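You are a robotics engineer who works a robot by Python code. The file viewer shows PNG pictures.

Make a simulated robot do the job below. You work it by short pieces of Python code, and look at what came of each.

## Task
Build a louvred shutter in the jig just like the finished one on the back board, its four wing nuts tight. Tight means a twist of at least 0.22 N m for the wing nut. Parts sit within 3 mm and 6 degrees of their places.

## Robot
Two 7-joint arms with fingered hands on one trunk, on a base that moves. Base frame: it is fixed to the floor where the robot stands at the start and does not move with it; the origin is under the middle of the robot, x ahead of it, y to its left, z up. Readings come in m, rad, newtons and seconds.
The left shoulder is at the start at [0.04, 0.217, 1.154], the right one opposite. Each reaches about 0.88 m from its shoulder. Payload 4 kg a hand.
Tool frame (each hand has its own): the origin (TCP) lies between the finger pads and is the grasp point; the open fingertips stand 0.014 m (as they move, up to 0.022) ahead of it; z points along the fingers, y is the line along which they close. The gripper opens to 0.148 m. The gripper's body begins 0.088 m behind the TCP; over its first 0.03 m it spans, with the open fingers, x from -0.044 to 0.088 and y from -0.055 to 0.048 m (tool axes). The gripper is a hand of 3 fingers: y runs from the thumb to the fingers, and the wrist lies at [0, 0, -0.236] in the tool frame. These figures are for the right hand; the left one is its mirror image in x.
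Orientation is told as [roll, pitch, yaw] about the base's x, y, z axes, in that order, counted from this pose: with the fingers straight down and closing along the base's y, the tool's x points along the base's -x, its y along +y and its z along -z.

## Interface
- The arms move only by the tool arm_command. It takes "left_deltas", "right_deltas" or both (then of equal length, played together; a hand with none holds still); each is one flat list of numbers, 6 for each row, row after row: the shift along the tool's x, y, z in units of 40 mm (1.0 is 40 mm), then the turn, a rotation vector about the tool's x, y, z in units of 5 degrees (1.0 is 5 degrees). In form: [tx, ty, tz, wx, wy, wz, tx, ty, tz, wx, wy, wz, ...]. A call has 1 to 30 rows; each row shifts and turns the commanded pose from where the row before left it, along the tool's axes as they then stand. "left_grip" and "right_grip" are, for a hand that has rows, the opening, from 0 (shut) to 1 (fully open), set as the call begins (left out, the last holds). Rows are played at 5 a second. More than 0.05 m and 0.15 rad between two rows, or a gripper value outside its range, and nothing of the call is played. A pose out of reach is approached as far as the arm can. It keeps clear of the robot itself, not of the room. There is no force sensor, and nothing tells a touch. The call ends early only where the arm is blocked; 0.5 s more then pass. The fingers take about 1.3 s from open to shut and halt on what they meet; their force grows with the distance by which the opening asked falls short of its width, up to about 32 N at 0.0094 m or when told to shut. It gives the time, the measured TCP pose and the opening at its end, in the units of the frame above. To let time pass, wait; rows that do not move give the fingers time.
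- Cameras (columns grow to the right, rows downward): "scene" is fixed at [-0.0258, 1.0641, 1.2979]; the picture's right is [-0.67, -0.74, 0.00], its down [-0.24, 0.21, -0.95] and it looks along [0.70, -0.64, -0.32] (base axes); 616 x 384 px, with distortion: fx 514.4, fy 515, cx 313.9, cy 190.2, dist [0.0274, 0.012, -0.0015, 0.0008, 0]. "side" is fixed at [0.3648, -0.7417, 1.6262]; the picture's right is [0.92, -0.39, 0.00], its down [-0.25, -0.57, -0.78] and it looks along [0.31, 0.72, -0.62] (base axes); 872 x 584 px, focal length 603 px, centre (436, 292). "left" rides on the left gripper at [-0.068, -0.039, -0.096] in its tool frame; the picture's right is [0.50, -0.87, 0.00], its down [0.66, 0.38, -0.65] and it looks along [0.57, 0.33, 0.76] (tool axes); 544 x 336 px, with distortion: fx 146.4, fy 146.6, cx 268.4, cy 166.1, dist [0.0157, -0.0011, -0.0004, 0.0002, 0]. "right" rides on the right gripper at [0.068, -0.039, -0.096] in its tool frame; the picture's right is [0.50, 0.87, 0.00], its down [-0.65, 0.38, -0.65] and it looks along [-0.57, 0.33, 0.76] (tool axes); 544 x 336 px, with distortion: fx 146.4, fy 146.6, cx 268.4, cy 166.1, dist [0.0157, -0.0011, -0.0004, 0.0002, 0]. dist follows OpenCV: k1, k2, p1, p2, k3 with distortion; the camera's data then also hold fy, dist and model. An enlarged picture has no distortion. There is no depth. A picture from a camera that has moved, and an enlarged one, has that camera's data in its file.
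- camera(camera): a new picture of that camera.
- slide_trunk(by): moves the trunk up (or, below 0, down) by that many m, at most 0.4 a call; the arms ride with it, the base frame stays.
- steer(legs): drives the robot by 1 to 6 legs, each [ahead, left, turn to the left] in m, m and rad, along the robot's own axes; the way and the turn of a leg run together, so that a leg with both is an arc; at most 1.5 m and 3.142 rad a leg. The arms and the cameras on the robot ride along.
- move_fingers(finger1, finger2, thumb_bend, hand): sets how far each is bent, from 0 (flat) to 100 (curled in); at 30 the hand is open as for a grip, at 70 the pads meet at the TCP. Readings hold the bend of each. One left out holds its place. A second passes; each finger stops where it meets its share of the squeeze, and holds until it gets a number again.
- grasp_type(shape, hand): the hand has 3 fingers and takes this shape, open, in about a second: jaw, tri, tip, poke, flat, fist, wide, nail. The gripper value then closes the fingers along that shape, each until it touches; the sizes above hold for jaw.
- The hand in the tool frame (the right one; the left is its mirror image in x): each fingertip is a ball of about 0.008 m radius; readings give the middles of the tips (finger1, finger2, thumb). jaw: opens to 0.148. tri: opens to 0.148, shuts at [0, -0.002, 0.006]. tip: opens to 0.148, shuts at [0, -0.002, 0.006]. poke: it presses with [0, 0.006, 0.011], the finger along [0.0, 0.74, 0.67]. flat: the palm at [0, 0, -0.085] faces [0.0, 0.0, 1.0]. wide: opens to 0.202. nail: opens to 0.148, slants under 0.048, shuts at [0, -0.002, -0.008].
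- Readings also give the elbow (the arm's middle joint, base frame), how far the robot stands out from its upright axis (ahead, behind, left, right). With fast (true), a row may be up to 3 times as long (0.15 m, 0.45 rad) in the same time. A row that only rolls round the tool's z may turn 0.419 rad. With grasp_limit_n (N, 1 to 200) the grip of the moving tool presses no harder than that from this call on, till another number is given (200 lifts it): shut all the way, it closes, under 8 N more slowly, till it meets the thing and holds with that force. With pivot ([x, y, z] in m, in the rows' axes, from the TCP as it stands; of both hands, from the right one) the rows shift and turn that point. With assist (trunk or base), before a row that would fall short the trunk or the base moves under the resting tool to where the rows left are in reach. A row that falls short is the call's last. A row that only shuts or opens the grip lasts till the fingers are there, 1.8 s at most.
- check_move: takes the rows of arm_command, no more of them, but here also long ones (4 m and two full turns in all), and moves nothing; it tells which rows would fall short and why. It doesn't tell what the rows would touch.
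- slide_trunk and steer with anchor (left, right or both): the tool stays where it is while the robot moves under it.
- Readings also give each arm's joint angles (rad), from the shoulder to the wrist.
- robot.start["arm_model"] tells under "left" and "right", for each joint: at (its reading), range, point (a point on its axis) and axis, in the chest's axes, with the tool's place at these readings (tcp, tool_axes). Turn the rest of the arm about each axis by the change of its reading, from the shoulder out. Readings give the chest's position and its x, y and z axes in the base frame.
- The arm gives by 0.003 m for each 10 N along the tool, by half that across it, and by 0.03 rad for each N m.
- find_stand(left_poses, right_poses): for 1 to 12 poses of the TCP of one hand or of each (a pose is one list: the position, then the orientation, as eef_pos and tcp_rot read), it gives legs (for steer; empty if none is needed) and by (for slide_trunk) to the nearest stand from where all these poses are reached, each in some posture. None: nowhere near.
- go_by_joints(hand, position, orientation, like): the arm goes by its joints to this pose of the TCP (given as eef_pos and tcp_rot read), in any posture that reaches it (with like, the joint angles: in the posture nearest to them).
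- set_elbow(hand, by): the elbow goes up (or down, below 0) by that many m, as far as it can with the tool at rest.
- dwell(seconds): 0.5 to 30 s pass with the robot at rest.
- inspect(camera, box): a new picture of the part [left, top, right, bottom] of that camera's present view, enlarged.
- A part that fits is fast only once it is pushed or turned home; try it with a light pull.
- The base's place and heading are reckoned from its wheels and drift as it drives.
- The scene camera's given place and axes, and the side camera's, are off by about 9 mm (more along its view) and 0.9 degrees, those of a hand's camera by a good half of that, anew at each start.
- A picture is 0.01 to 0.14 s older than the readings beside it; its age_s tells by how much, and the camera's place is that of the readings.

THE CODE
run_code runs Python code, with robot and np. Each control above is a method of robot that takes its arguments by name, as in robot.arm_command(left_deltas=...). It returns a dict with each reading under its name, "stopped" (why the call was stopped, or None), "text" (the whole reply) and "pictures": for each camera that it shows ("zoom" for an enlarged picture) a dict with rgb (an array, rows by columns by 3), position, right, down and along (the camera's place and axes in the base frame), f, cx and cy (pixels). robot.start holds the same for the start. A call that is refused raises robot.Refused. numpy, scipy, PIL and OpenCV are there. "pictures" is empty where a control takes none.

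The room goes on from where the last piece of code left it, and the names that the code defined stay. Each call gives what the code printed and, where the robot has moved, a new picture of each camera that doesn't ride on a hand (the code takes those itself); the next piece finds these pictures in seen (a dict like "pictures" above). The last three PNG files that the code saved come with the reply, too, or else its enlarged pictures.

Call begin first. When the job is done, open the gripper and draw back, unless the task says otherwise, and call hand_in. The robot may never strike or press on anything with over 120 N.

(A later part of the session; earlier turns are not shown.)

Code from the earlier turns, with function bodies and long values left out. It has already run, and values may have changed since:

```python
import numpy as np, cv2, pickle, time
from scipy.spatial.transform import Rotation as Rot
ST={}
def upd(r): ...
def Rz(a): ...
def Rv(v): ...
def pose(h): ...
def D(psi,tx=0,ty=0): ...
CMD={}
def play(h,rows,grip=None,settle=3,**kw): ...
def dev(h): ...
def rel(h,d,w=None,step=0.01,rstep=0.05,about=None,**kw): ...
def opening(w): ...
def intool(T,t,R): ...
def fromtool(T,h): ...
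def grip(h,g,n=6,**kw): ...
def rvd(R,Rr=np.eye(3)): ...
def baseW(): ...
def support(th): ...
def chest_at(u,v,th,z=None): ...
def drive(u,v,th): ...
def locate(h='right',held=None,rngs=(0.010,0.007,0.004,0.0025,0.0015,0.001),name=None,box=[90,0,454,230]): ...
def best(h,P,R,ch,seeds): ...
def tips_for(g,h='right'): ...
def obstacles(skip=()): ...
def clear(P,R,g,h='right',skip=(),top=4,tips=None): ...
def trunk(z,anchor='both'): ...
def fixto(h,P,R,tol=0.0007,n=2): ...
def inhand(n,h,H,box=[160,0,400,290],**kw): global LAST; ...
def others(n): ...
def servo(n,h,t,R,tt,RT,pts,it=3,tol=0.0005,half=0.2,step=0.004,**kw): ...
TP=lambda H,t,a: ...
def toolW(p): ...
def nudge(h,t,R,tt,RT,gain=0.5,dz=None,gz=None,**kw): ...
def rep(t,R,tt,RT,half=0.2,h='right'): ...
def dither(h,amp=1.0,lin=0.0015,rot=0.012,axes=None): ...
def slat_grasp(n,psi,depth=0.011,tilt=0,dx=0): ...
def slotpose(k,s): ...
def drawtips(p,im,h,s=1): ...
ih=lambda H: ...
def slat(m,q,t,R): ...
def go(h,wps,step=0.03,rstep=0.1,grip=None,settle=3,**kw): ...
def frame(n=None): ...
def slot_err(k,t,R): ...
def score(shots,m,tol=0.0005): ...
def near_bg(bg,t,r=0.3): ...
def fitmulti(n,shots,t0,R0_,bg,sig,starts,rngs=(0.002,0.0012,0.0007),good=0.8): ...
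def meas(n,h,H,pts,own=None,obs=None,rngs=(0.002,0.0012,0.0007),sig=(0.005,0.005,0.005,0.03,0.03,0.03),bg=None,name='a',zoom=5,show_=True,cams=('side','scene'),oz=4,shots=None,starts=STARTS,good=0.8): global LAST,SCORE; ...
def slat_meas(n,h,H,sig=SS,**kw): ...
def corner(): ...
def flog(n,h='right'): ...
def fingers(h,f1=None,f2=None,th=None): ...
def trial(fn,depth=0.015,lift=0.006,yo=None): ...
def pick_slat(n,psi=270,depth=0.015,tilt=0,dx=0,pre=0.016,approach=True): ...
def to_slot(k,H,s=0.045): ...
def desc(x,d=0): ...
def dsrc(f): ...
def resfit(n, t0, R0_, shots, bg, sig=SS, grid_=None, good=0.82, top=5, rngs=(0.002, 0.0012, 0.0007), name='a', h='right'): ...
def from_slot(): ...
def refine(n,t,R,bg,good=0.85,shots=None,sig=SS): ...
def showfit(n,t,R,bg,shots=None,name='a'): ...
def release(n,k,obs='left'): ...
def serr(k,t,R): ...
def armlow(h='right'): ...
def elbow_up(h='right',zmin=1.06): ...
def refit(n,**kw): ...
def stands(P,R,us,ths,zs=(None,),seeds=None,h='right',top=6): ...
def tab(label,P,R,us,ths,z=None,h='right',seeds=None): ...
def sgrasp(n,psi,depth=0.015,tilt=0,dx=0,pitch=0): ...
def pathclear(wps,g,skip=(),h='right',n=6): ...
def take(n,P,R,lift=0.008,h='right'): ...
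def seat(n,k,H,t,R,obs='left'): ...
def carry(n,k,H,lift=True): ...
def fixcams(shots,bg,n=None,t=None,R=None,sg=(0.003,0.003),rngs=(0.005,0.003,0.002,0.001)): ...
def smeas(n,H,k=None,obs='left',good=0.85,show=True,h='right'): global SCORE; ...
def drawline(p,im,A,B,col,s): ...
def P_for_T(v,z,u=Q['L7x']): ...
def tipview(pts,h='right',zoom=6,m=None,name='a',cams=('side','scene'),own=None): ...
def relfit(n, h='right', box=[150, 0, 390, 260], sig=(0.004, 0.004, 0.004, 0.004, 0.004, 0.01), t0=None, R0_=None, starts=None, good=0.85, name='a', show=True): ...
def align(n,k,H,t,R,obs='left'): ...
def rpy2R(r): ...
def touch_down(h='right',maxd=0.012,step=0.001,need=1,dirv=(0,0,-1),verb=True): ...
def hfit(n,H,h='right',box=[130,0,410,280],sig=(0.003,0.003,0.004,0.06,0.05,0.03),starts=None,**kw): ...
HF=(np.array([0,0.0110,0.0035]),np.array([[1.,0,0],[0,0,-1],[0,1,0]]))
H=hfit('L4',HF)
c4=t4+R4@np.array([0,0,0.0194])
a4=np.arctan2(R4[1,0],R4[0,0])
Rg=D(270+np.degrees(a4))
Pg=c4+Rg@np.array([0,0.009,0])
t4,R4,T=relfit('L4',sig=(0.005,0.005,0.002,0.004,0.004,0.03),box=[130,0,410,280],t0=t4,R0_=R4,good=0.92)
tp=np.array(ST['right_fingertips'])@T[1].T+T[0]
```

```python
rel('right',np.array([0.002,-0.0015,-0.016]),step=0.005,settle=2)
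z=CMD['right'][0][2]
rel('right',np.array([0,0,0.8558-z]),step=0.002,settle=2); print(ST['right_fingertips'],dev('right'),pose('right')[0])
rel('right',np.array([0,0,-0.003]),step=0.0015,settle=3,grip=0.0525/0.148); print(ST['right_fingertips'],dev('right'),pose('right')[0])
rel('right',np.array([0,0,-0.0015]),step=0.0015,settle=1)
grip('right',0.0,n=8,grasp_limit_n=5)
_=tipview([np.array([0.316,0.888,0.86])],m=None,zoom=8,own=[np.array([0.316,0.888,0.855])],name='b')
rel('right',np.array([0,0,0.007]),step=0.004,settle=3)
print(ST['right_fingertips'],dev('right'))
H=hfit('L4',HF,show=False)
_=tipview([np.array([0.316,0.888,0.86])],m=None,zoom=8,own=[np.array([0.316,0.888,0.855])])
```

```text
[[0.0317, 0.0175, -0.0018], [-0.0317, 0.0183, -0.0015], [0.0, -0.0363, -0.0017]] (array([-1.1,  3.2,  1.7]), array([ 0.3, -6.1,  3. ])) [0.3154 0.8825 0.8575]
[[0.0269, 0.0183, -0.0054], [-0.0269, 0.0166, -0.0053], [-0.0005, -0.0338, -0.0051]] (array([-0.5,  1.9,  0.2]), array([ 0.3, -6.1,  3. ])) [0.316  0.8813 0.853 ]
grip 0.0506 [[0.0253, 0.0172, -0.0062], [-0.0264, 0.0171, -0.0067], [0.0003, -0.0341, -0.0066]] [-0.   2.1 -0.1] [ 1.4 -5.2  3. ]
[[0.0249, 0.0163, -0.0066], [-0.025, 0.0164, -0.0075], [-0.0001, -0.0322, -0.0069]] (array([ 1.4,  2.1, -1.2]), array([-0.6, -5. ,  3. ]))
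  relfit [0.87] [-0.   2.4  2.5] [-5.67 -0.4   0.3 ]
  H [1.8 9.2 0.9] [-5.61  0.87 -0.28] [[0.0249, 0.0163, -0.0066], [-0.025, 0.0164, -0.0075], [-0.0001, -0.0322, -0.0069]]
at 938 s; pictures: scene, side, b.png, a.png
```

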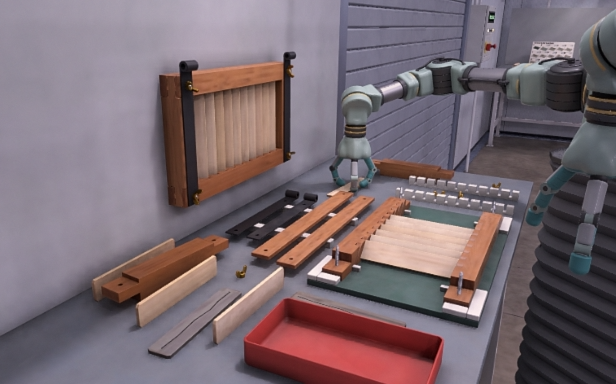

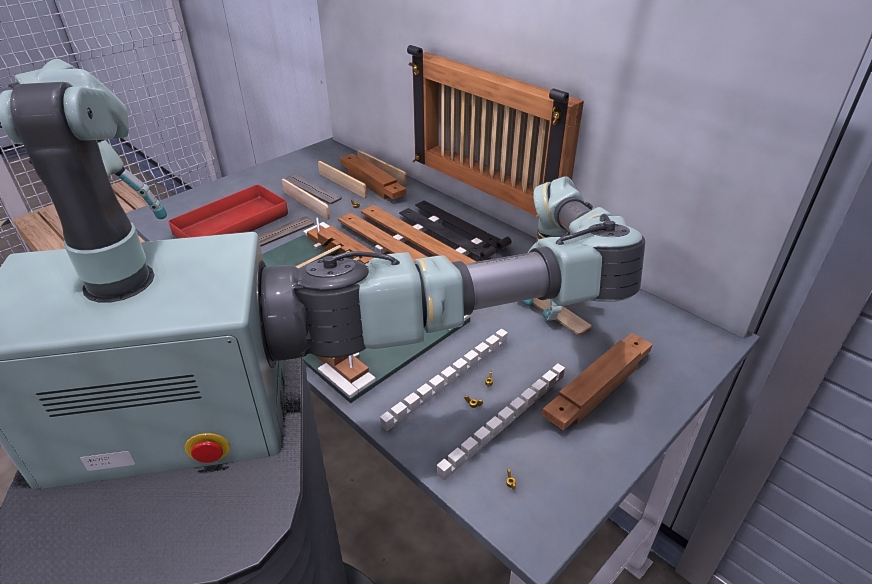

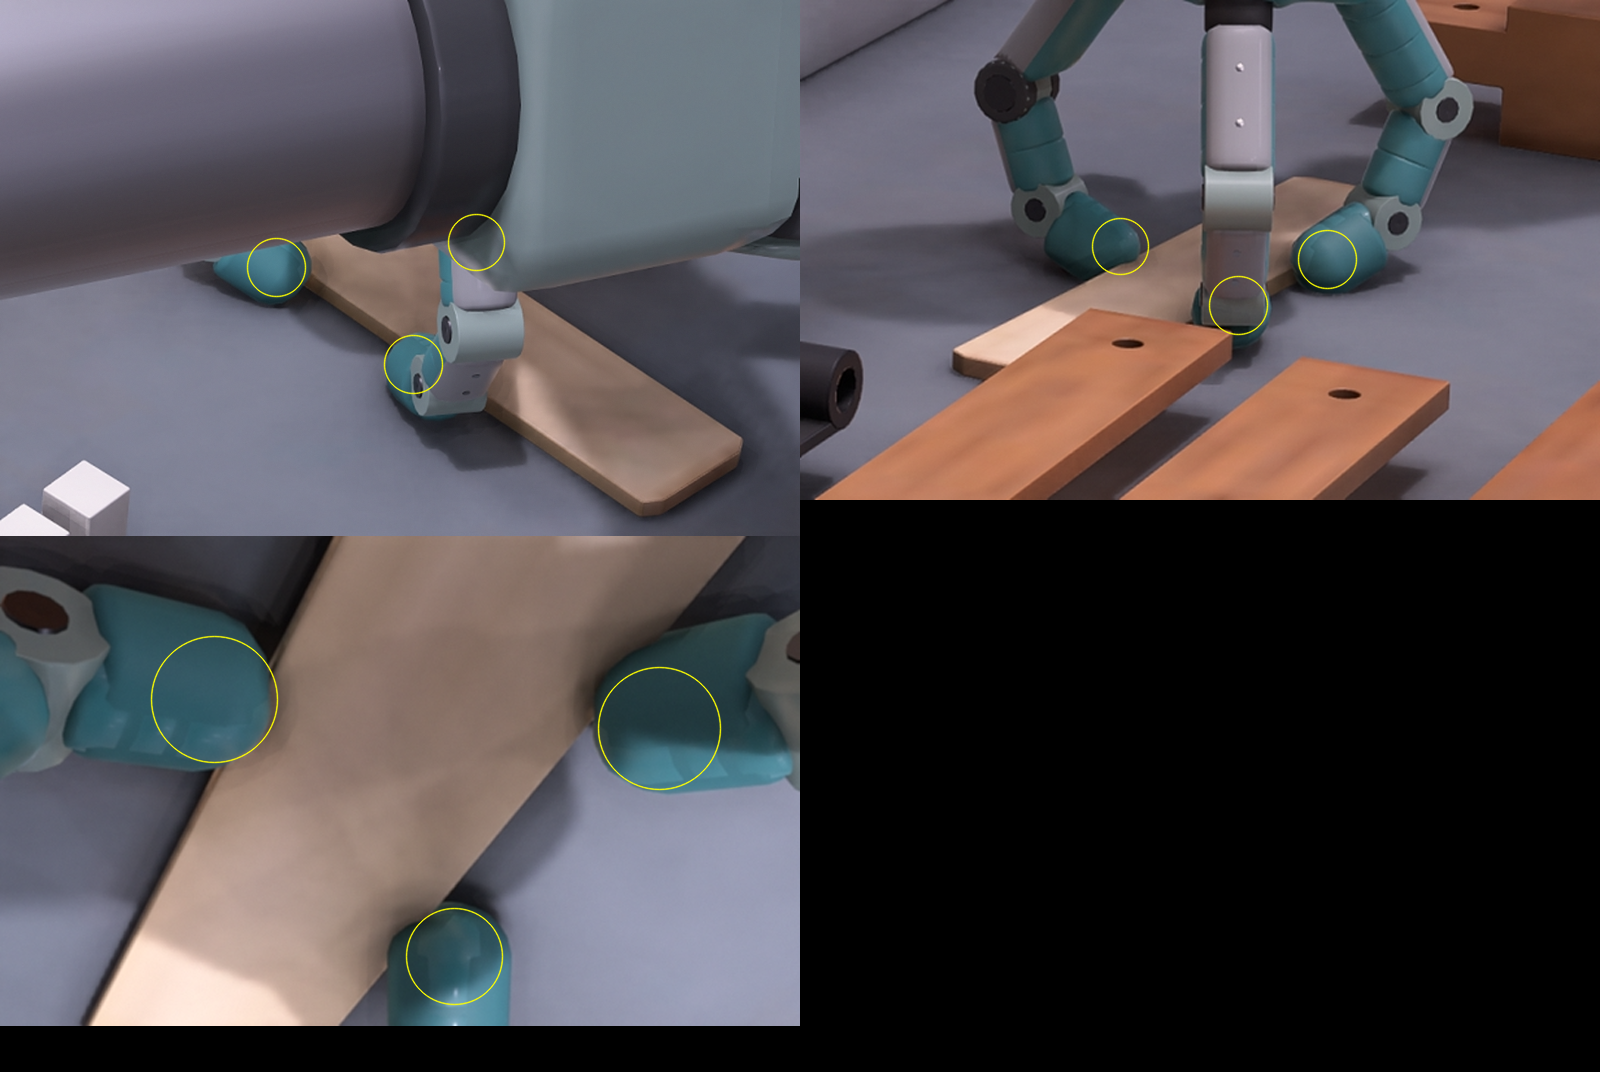

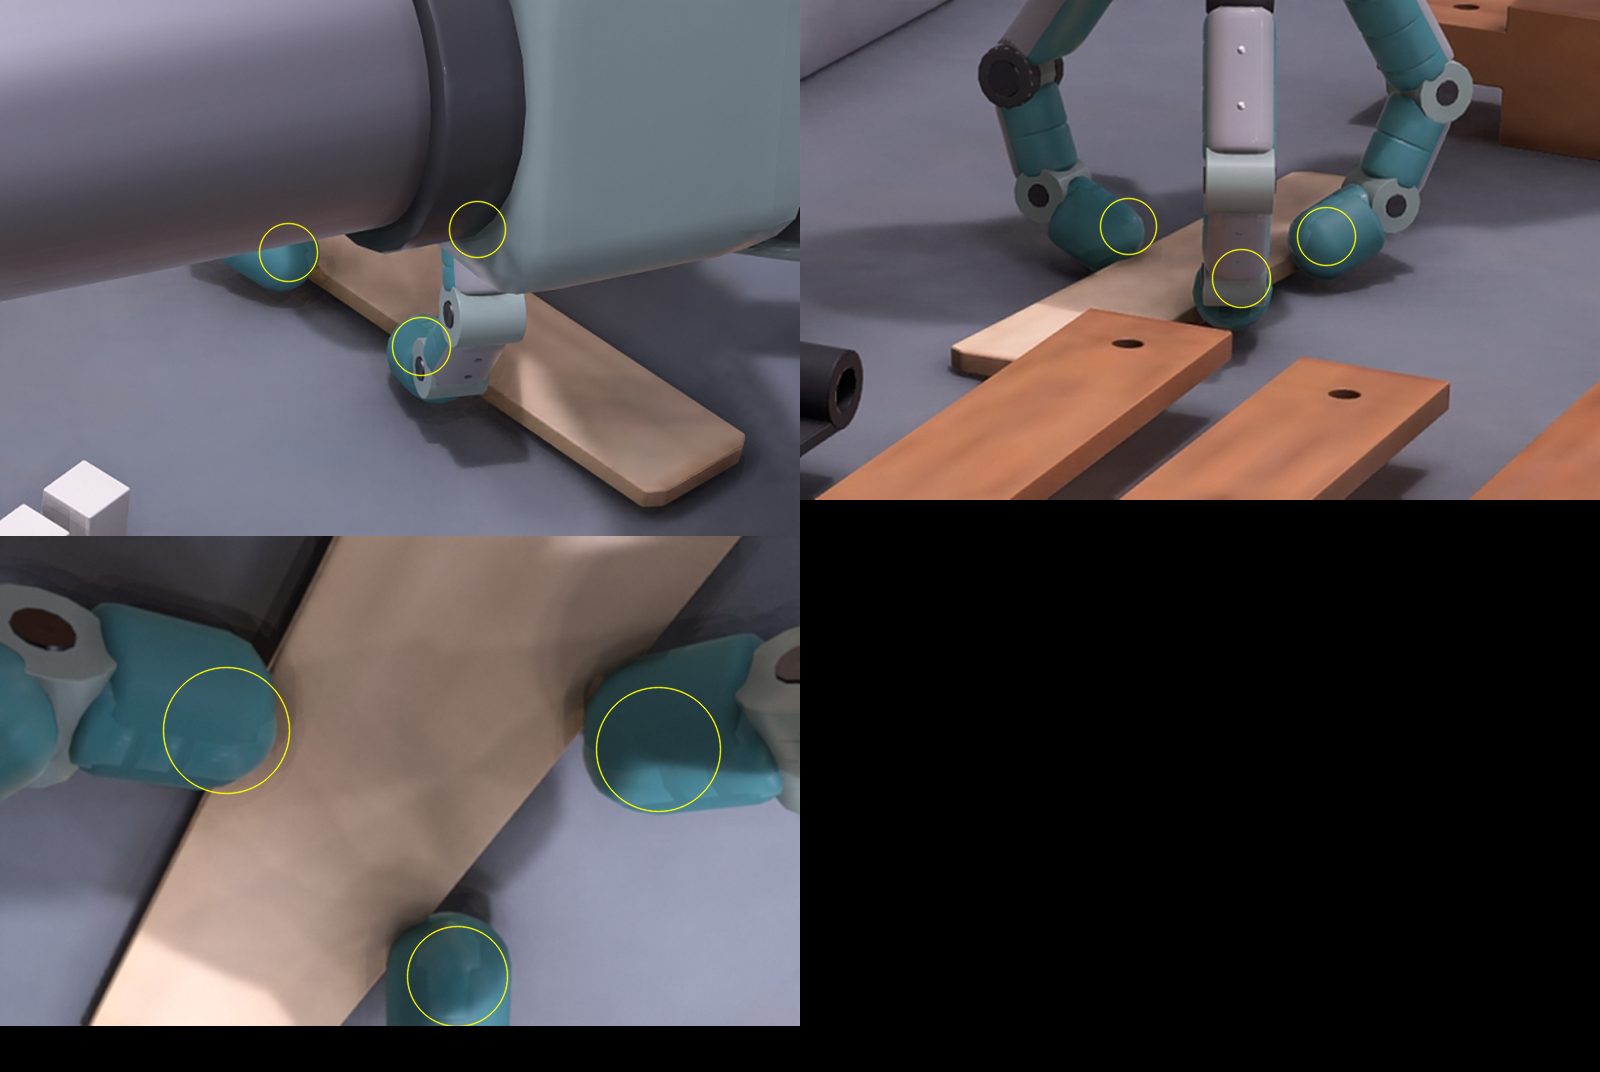

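```python
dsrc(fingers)
rel('right',np.array([0,0,-0.003]),step=0.002,settle=2)
rel('right',np.array([0,0,0.012]),step=0.003,settle=2,grip=0.060/0.148)
rel('right',np.array([0,0,0.02]),step=0.01,settle=0)
r=robot.grasp_type(shape='jaw',hand='right'); upd(r)
grip('right',opening(0.046),n=6,grasp_limit_n=5)
fingers('right',54.5,54.5,50)
print(ST['right_fingertips'],ST['right_bend'])
t4,R4,T=relfit('L4',sig=(0.005,0.005,0.002,0.004,0.004,0.03),box=[130,0,410,280],t0=t4,R0_=R4,good=0.9)
tp=np.array(ST['right_fingertips'])@T[1].T+T[0]
print(np.round((tp-t4)@R4*1000,1),dev('right'),t4)
```

```text
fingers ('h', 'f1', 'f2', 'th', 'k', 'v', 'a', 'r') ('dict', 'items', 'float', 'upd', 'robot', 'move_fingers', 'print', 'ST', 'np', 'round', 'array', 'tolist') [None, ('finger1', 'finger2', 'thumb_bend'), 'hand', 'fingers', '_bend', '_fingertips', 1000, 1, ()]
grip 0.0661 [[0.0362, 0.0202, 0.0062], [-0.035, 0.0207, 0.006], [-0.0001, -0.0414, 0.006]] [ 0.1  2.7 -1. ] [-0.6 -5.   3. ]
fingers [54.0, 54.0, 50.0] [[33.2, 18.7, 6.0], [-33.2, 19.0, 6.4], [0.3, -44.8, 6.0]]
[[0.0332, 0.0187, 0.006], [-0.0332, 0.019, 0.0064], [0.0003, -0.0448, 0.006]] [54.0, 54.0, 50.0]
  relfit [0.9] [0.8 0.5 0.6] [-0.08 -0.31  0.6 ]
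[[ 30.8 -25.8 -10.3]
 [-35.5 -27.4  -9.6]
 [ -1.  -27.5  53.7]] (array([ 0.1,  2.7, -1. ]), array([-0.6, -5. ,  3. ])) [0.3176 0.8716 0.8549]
at 946 s; pictures: scene, side, a.png
```

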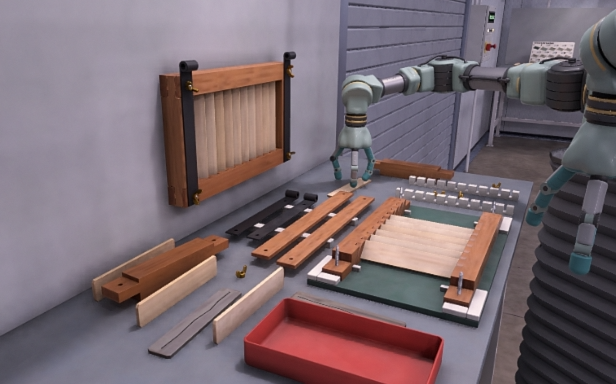

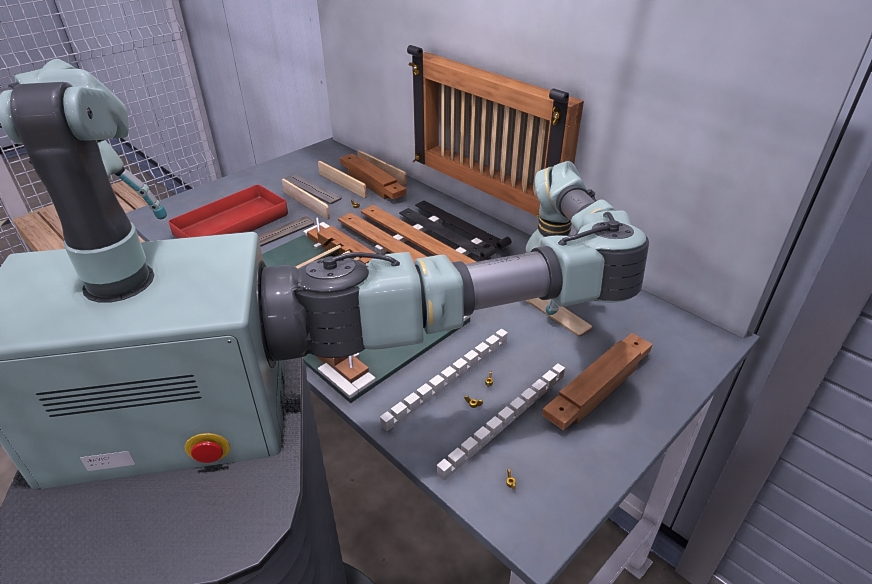

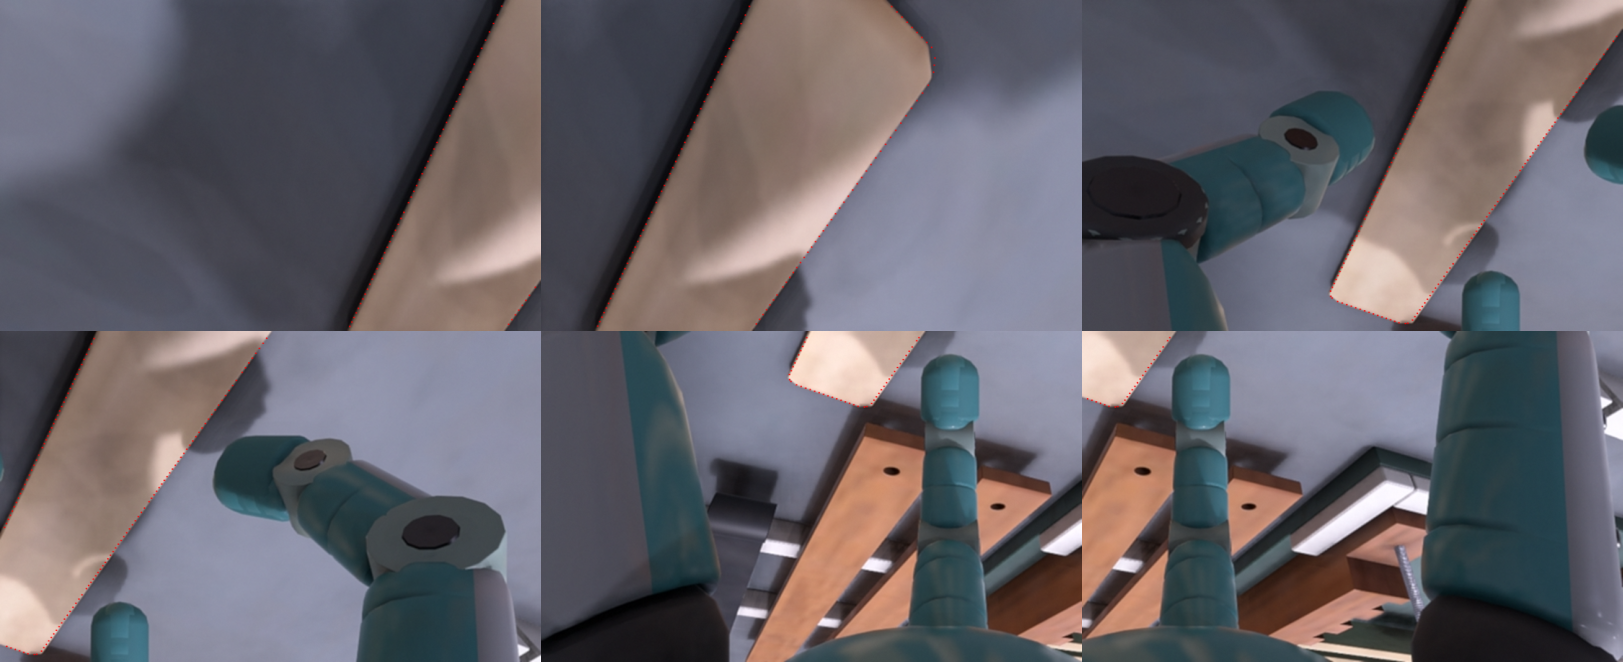

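```python
rel('right',np.array([0.002,0.0005,-0.017]),step=0.005,settle=3)
touch_down(maxd=0.008,need=2)
fingers('right',th=54); fingers('right',th=57)
print(dev('right'))
rel('right',np.array([0,0,0.007]),step=0.002,settle=3)
HF=(np.array([0,0.0113,0.011]),np.array([[1.,0,0],[0,0,-1],[0,1,0]]))
H=hfit('L4',HF,show=False)
_=tipview([np.array([0.316,0.888,0.86])],m=None,zoom=8,own=[np.array([0.316,0.888,0.855])])
```

```text
touch [ True  True False] after 6.0 mm z 0.8641 [-0.3  2.3 -0.2]
fingers [54.0, 54.0, 54.0] [[32.5, 19.0, 5.9], [-33.3, 19.0, 4.8], [-0.5, -38.2, 6.3]]
fingers [54.0, 54.0, 56.0] [[32.5, 19.0, 5.9], [-33.3, 19.0, 4.8], [0.3, -32.7, 5.9]]
(array([-0.5,  2.7, -0.3]), array([-2.1, -9.8,  3. ]))
  relfit [0.85] [ 1.4 -0.3 -4.7] [-4.64 -0.13  0.75]
  H [ 1.5 11.3 16.4] [-4.62  0.56 -0.81] [[0.0325, 0.019, 0.0059], [-0.0333, 0.019, 0.0048], [0.0001, -0.0346, 0.0059]]
at 956 s; pictures: scene, side, a.png
```

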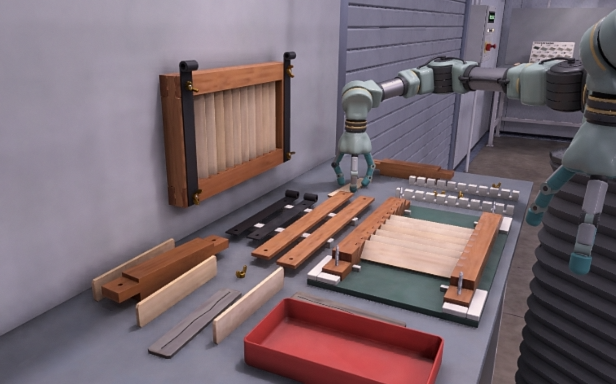

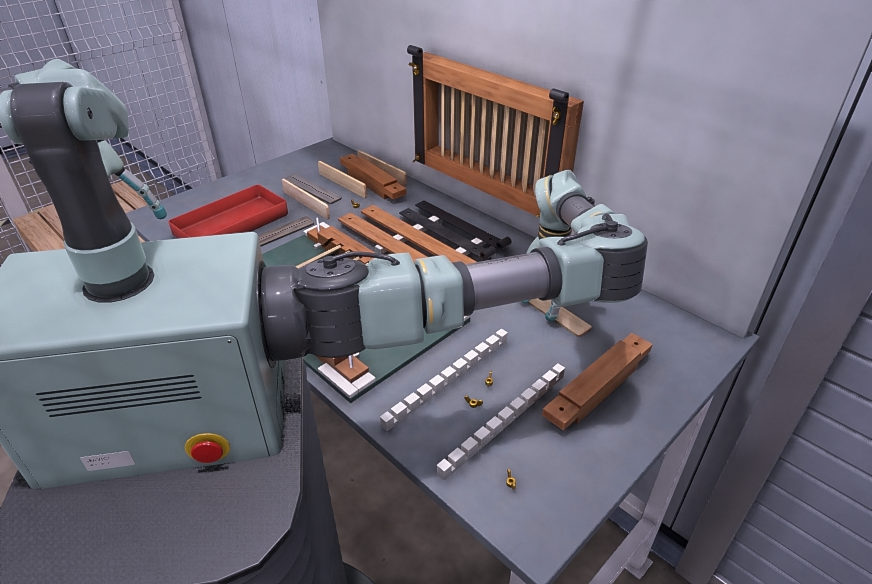

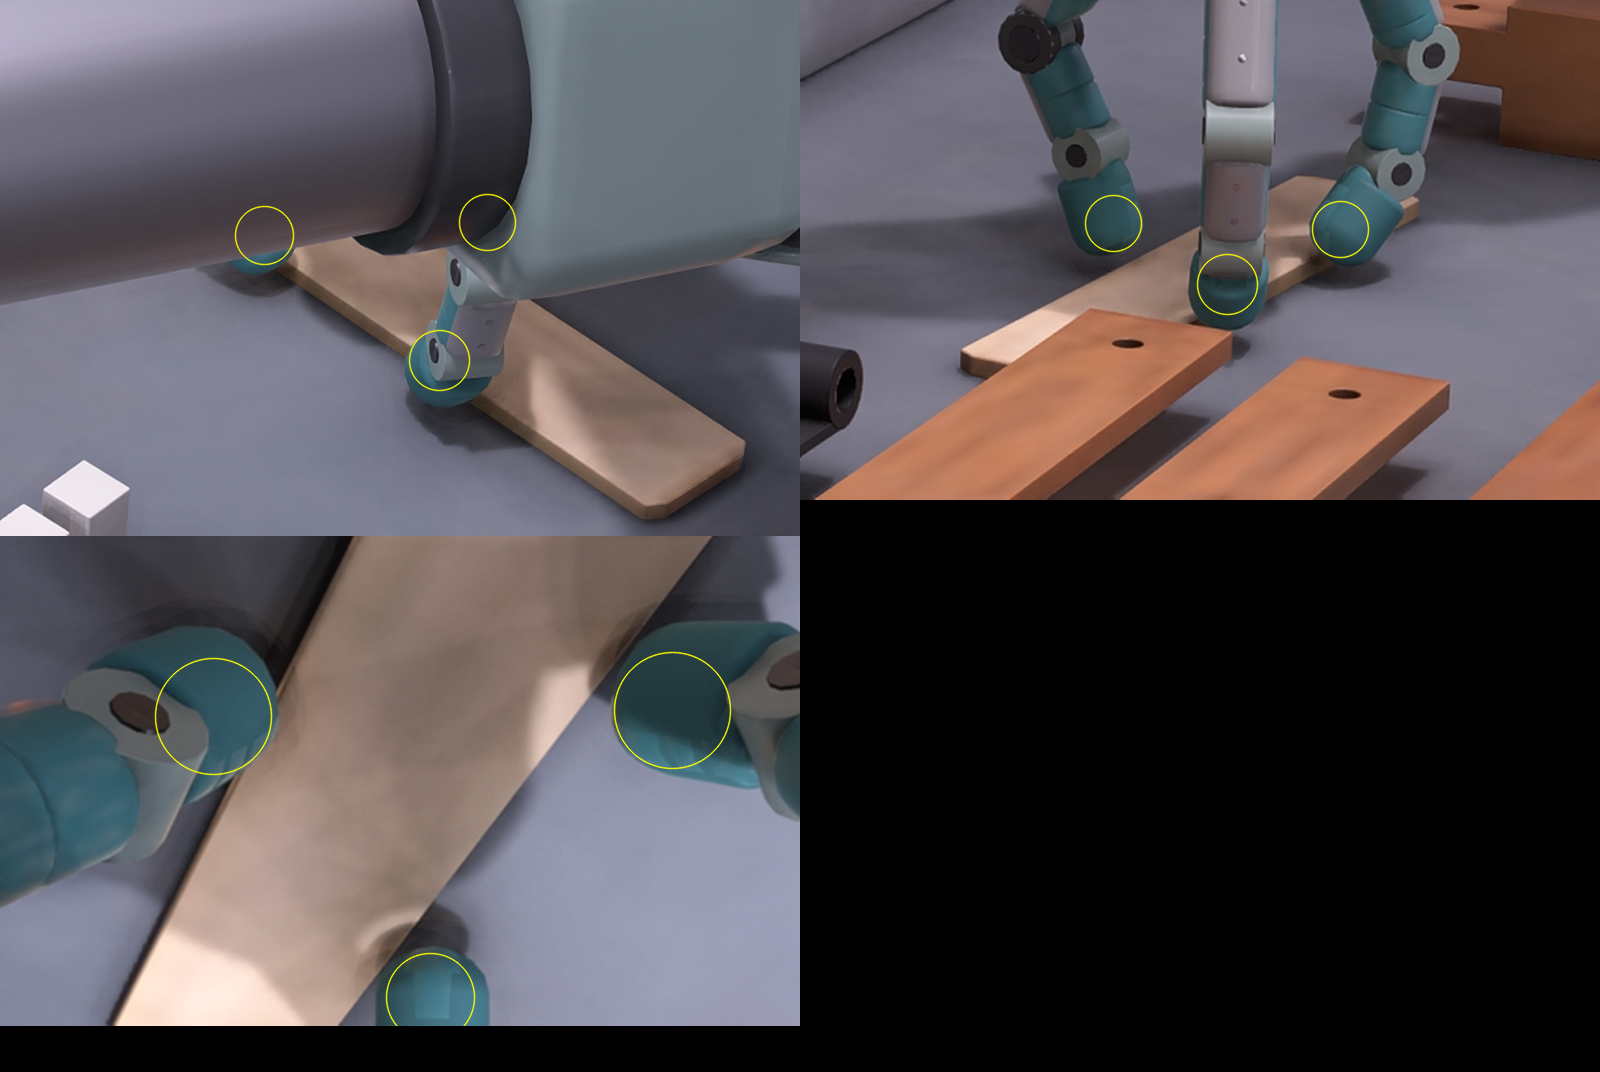

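```python
play('right',[np.zeros(6)],settle=0,grasp_limit_n=12)
fingers('right',th=52)
rel('right',np.array([0,0,-0.007]),step=0.002,settle=2); print(ST['right_fingertips'],dev('right'))
for b in (56,57,58):
    fingers('right',th=b); print(dev('right')[0])
rel('right',np.array([0,0,0.007]),step=0.002,settle=3)
H=hfit('L4',HF,show=False)
_=tipview([np.array([0.316,0.888,0.86])],m=None,zoom=8,own=[np.array([0.316,0.888,0.855])])
```

```text
fingers [54.0, 54.0, 53.0] [[32.5, 19.0, 5.9], [-33.3, 19.0, 4.8], [0.1, -40.6, 5.8]]
[[0.0325, 0.019, 0.0059], [-0.0333, 0.019, 0.0048], [0.0001, -0.0406, 0.0058]] (array([-0.3,  2.2,  0.4]), array([-1.8, -6.8,  3. ]))
fingers [54.0, 53.0, 55.0] [[32.5, 19.0, 5.9], [-34.2, 20.7, 3.6], [0.4, -35.9, 6.0]]
[-0.2  2.4  0.3]
fingers [54.0, 53.0, 54.0] [[32.5, 19.0, 5.9], [-34.2, 20.7, 3.6], [-0.8, -36.4, 5.2]]
[-0.2  2.4  0.3]
fingers [54.0, 53.0, 56.0] [[32.5, 19.0, 5.9], [-34.5, 20.5, 2.4], [-1.1, -30.9, 5.1]]
[-0.6  2.8 -0.1]
  relfit [0.83, 0.8, 0.71, 0.67, 0.67, 0.65, 0.43] [ 1.6 -3.4 -4.4] [-3.11 -0.71  2.32]
  H [ 1.8 13.3 16.1] [-3.11  0.98 -2.26] [[0.0325, 0.019, 0.0059], [-0.0345, 0.0205, 0.0024], [-0.0003, -0.0323, 0.0058]]
at 964 s; pictures: scene, side, a.png
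```

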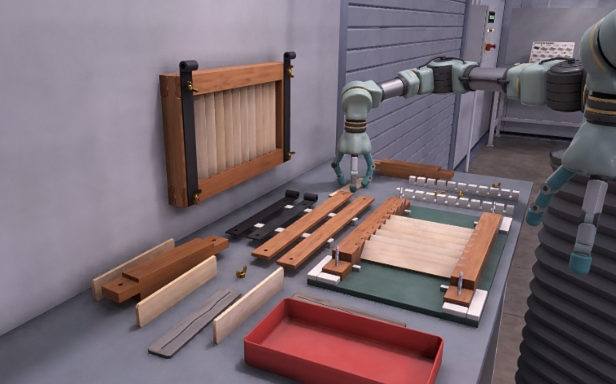

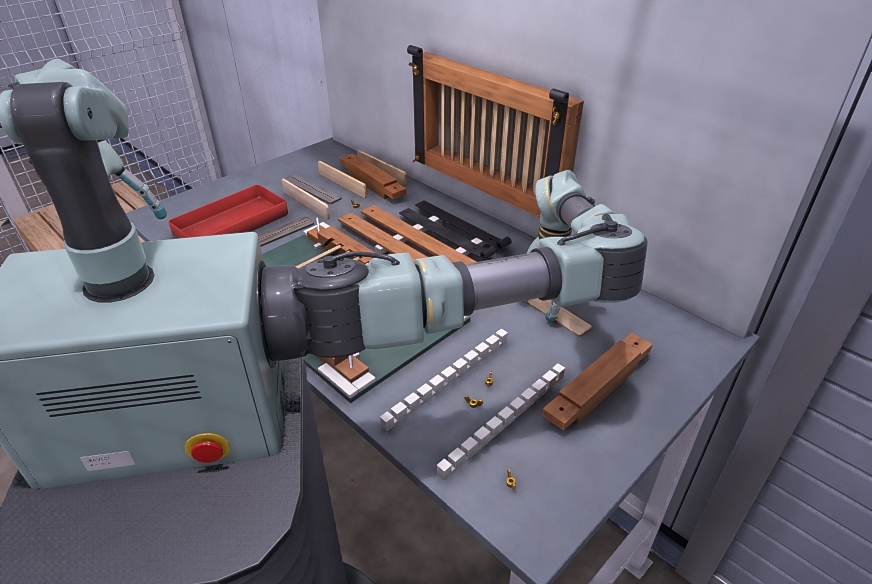

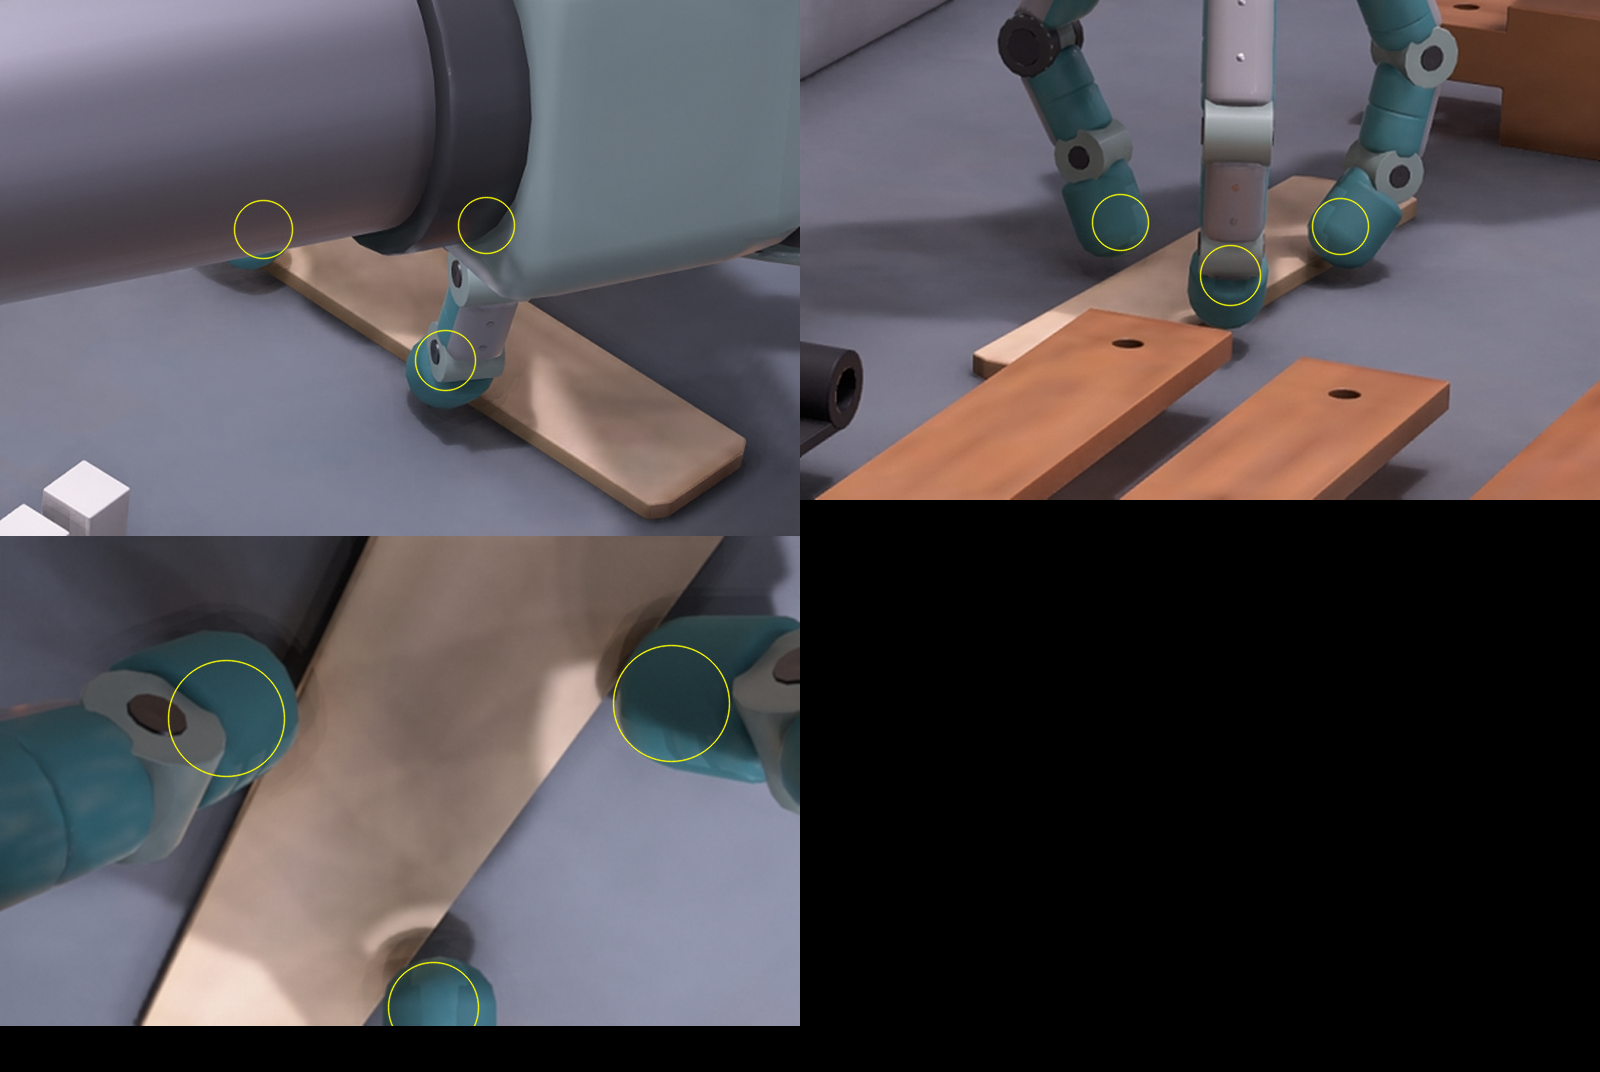

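```python
def flat_center(hz=0.880,gap=0.046,yo=None):
    global t4,R4
    t4,R4,T=relfit('L4',sig=(0.005,0.005,0.002,0.004,0.004,0.03),box=[130,0,410,280],t0=t4,R0_=R4,good=0.88,show=False)
    a=np.arctan2(R4[1,0],R4[0,0]); c=t4+R4@np.array([0,0,0.0194])
    tp=np.array(ST['right_fingertips']); yo=-(tp[:2,1].mean()+tp[2,1])/2 if yo is None else yo
    Rg=D(270+np.degrees(a)); Pg=c+Rg@np.array([0,yo,0])
    P,R=T; d=Pg-P; d[2]=0
    w=Rot.from_matrix(Rg@R.T).as_rotvec()
    rel('right',d,w=w*0.8,settle=2)
    R4=Rz(a)@Rv(np.array([-np.pi/2,0,0])); t4[2]=0.853
    print('  centred',np.round(c,4),np.degrees(a),np.round(d*1000,1))
grip('right',opening(0.046),n=5)
rel('right',np.array([0,0,0.012]),step=0.004,settle=3)
flat_center()
rel('right',np.array([0,0,0.868-pose('right')[0][2]]),step=0.004,settle=3)
touch_down(maxd=0.008,need=1)
rel('right',np.array([0,0,0.0005]),settle=1)
grip('right',opening(0.0345),n=10,grasp_limit_n=4)
rel('right',np.array([0,0,0.007]),step=0.002,settle=3)
H=hfit('L4',HF,show=False)
_=tipview([np.array([0.316,0.888,0.86])],m=None,zoom=8,own=[np.array([0.316,0.888,0.855])])
```

```text
grip 0.0664 [[0.0352, 0.0215, 0.0058], [-0.0362, 0.0198, 0.0058], [-0.0002, -0.0421, 0.0065]] [ 0.4  4.2 -1.1] [-2.7 -5.7  2. ]
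  relfit [0.9] [-0.4 -2.  -1.1] [-0.43  0.53  1.45]
  centred [0.3186 0.8889 0.8534] -4.227669027218 [ 0.1 -4.9  0. ]
  touch [False  True False] after 3.0 mm z 0.8651 [0.3 3.2 0.1]
grip 0.0517 [[0.0284, 0.0178, 0.0057], [-0.0278, 0.0173, 0.0053], [0.0005, -0.0333, 0.0059]] [-1.2  4.6 -0.6] [-1.7 -4.6 -0.9]
  relfit [0.75, 0.61, 0.59, 0.55, 0.54, 0.51, 0.09] [ 1.4  1.  -5.2] [-4.68  0.44  0.04]
  H [ 1.9 11.1 16.9] [-4.77 -0.14 -0.11] [[0.0288, 0.0166, 0.0059], [-0.0298, 0.017, 0.0059], [0.0005, -0.0333, 0.0059]]
at 976 s; pictures: scene, side, a.png
```

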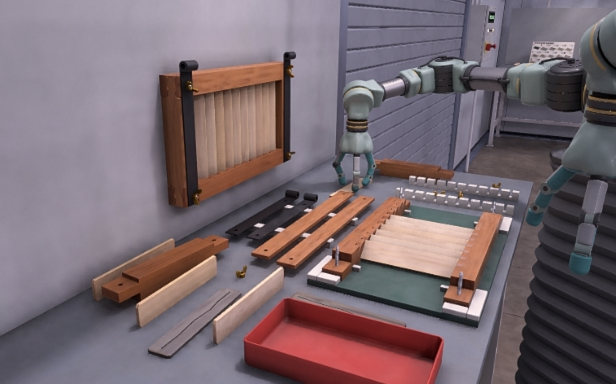

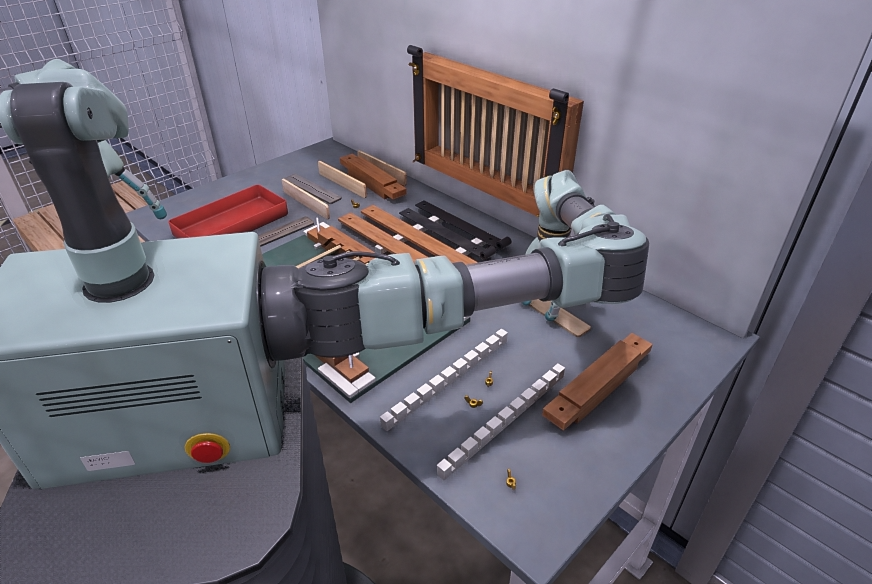

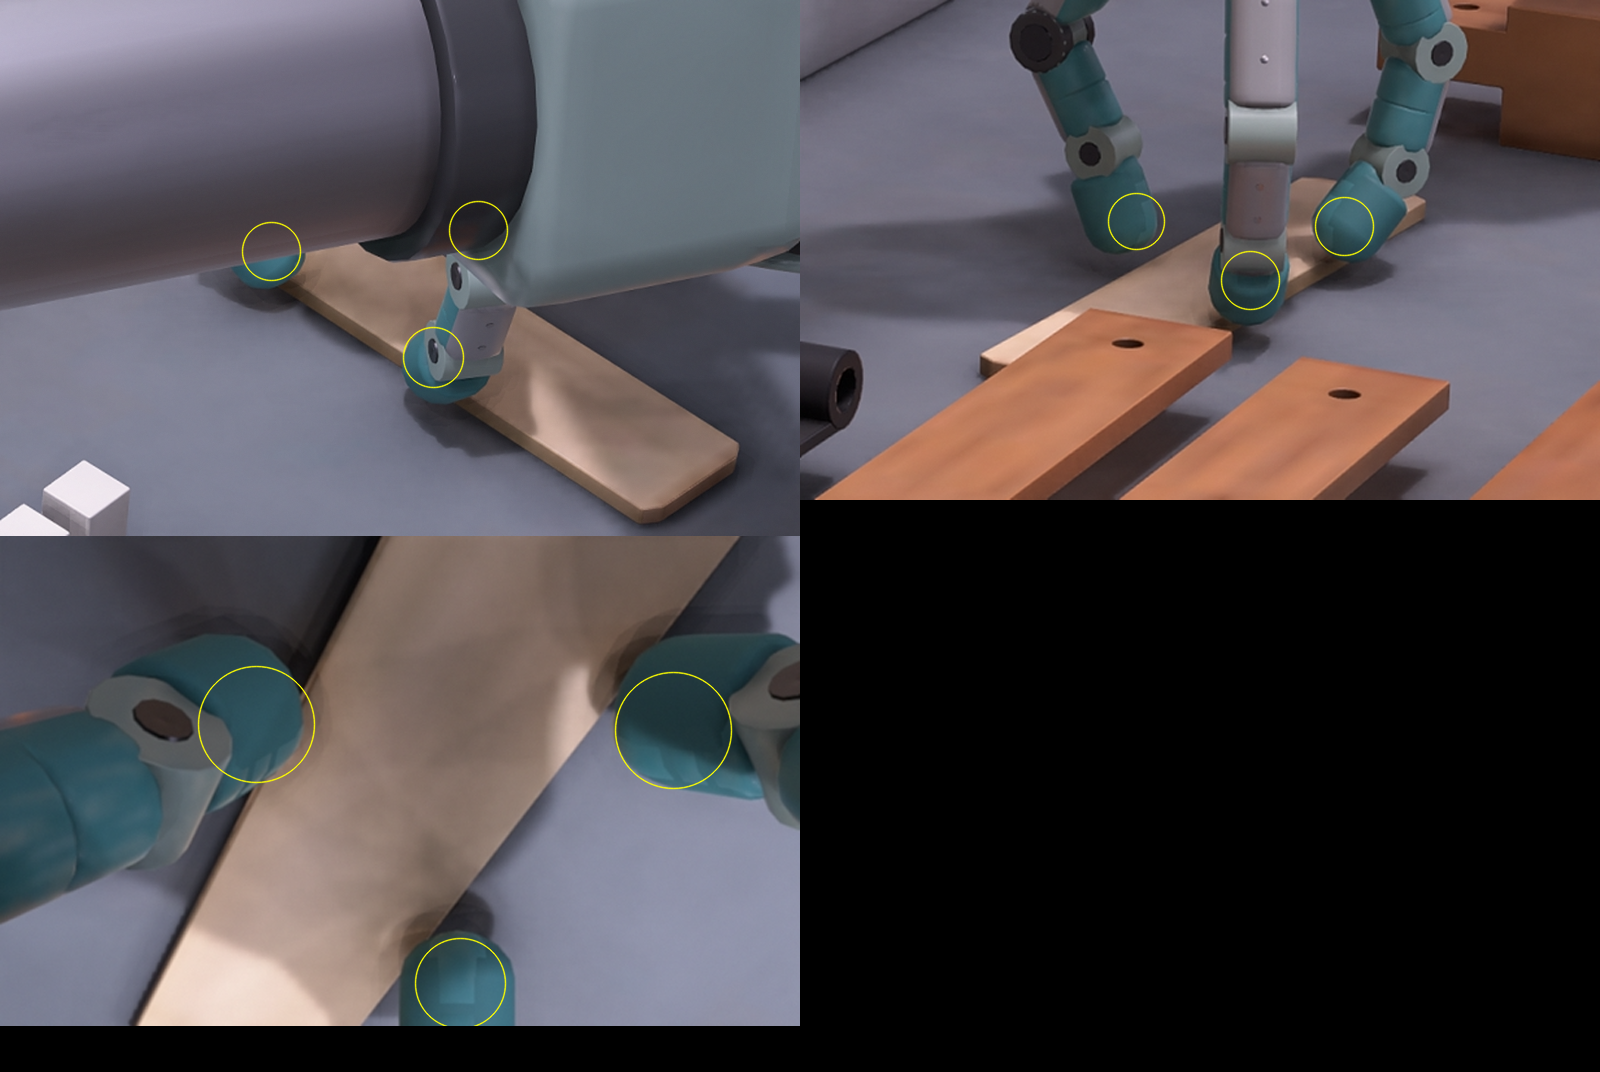

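```python
grip('right',opening(0.046),n=5)
rel('right',np.array([0,0,-0.007]),step=0.003,settle=1)
rel('right',np.array([0,0.020,0]),step=0.004,settle=1)
rel('right',np.array([0,-0.004,0.02]),step=0.005,settle=1)
t4=t4+np.array([0,0.015,0])
rel('right',np.array([0,0,0.015]),step=0.01,settle=0)
r=robot.grasp_type(shape='nail',hand='right'); upd(r)
grip('right',0.058/0.148,n=8,grasp_limit_n=5)
rel('right',np.array([0,0,0.876-pose('right')[0][2]]),step=0.006,settle=3)
flat_center(); flat_center()
def nail_land(z1=0.8572):
    rel('right',np.array([0,0,z1+0.004-pose('right')[0][2]]),step=0.005,settle=3)
    dz=np.mean([pose('right')[0][2]])-CMD['right'][0][2]
    rel('right',np.array([0,0,z1-0.001-dz-CMD['right'][0][2]]),step=0.002,settle=2); print(ST['right_fingertips'],dev('right')[0],pose('right')[0])
    rel('right',np.array([0,0,-0.003]),step=0.0015,settle=3,grip=0.0525/0.148); print(ST['right_fingertips'],dev('right')[0],pose('right')[0])
    rel('right',np.array([0,0,-0.002]),step=0.0015,settle=1)
nail_land()
grip('right',0.0,n=6,grasp_limit_n=5)
HF=(np.array([0,0.0110,0.0035]),np.array([[1.,0,0],[0,0,-1],[0,1,0]]))
rel('right',np.array([0,0,0.016]),step=0.008,settle=3)
H=hfit('L4',HF,show=False)
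_=tipview([np.array([0.318,0.90,0.865])],m=None,zoom=8,own=[np.array([0.318,0.90,0.86])])
```

```text
grip 0.0658 [[0.0357, 0.0205, 0.0064], [-0.0364, 0.0197, 0.006], [0.0003, -0.0405, 0.0051]] [ 0.8  3.6 -1.4] [-3.7 -4.4 -0.9]
grip 0.0582 [[0.0314, 0.0184, -0.0014], [-0.0318, 0.0183, -0.0018], [-0.0003, -0.0372, -0.0018]] [-0.2  3.  -1. ] [-4.7 -4.4 -0.9]
  relfit [0.91, 0.83] [ 5.2 -0.5  1.5] [-0.56 -0.58  0.08]
  centred [0.3237 0.9035 0.8544] -4.148596183565811 [4.5 0.2 0. ]
  relfit [0.89] [-2.9  1.8  1.6] [-0.67 -1.12  0.14]
  centred [0.3208 0.9053 0.8544] -4.002535704362172 [-2.2 -0.   0. ]
[[0.0314, 0.0184, -0.0014], [-0.0318, 0.0183, -0.0018], [0.0, -0.0362, -0.0024]] [-0.5  3.1 -1.2] [0.3205 0.8943 0.8568]
[[0.0272, 0.0168, -0.0051], [-0.0266, 0.0158, -0.0047], [0.0002, -0.0339, -0.0039]] [-1.8  3.2 -0.4] [0.3192 0.8943 0.8546]
grip 0.0484 [[0.0259, 0.0174, -0.0067], [-0.0244, 0.0171, -0.0066], [-0.0002, -0.0341, -0.0056]] [-1.7  2.9  1.4] [ 0.6 -4.7  4.3]
  relfit [0.88] [-1.2  1.   3.3] [-4.08 -1.04  0.58]
  H [-0.8  9.2  0.3] [-4.1   1.23 -0.46] [[0.0238, 0.0156, -0.0082], [-0.0231, 0.0153, -0.0077], [0.0013, -0.0334, -0.0069]]
at 996 s; pictures: scene, side, a.png
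```

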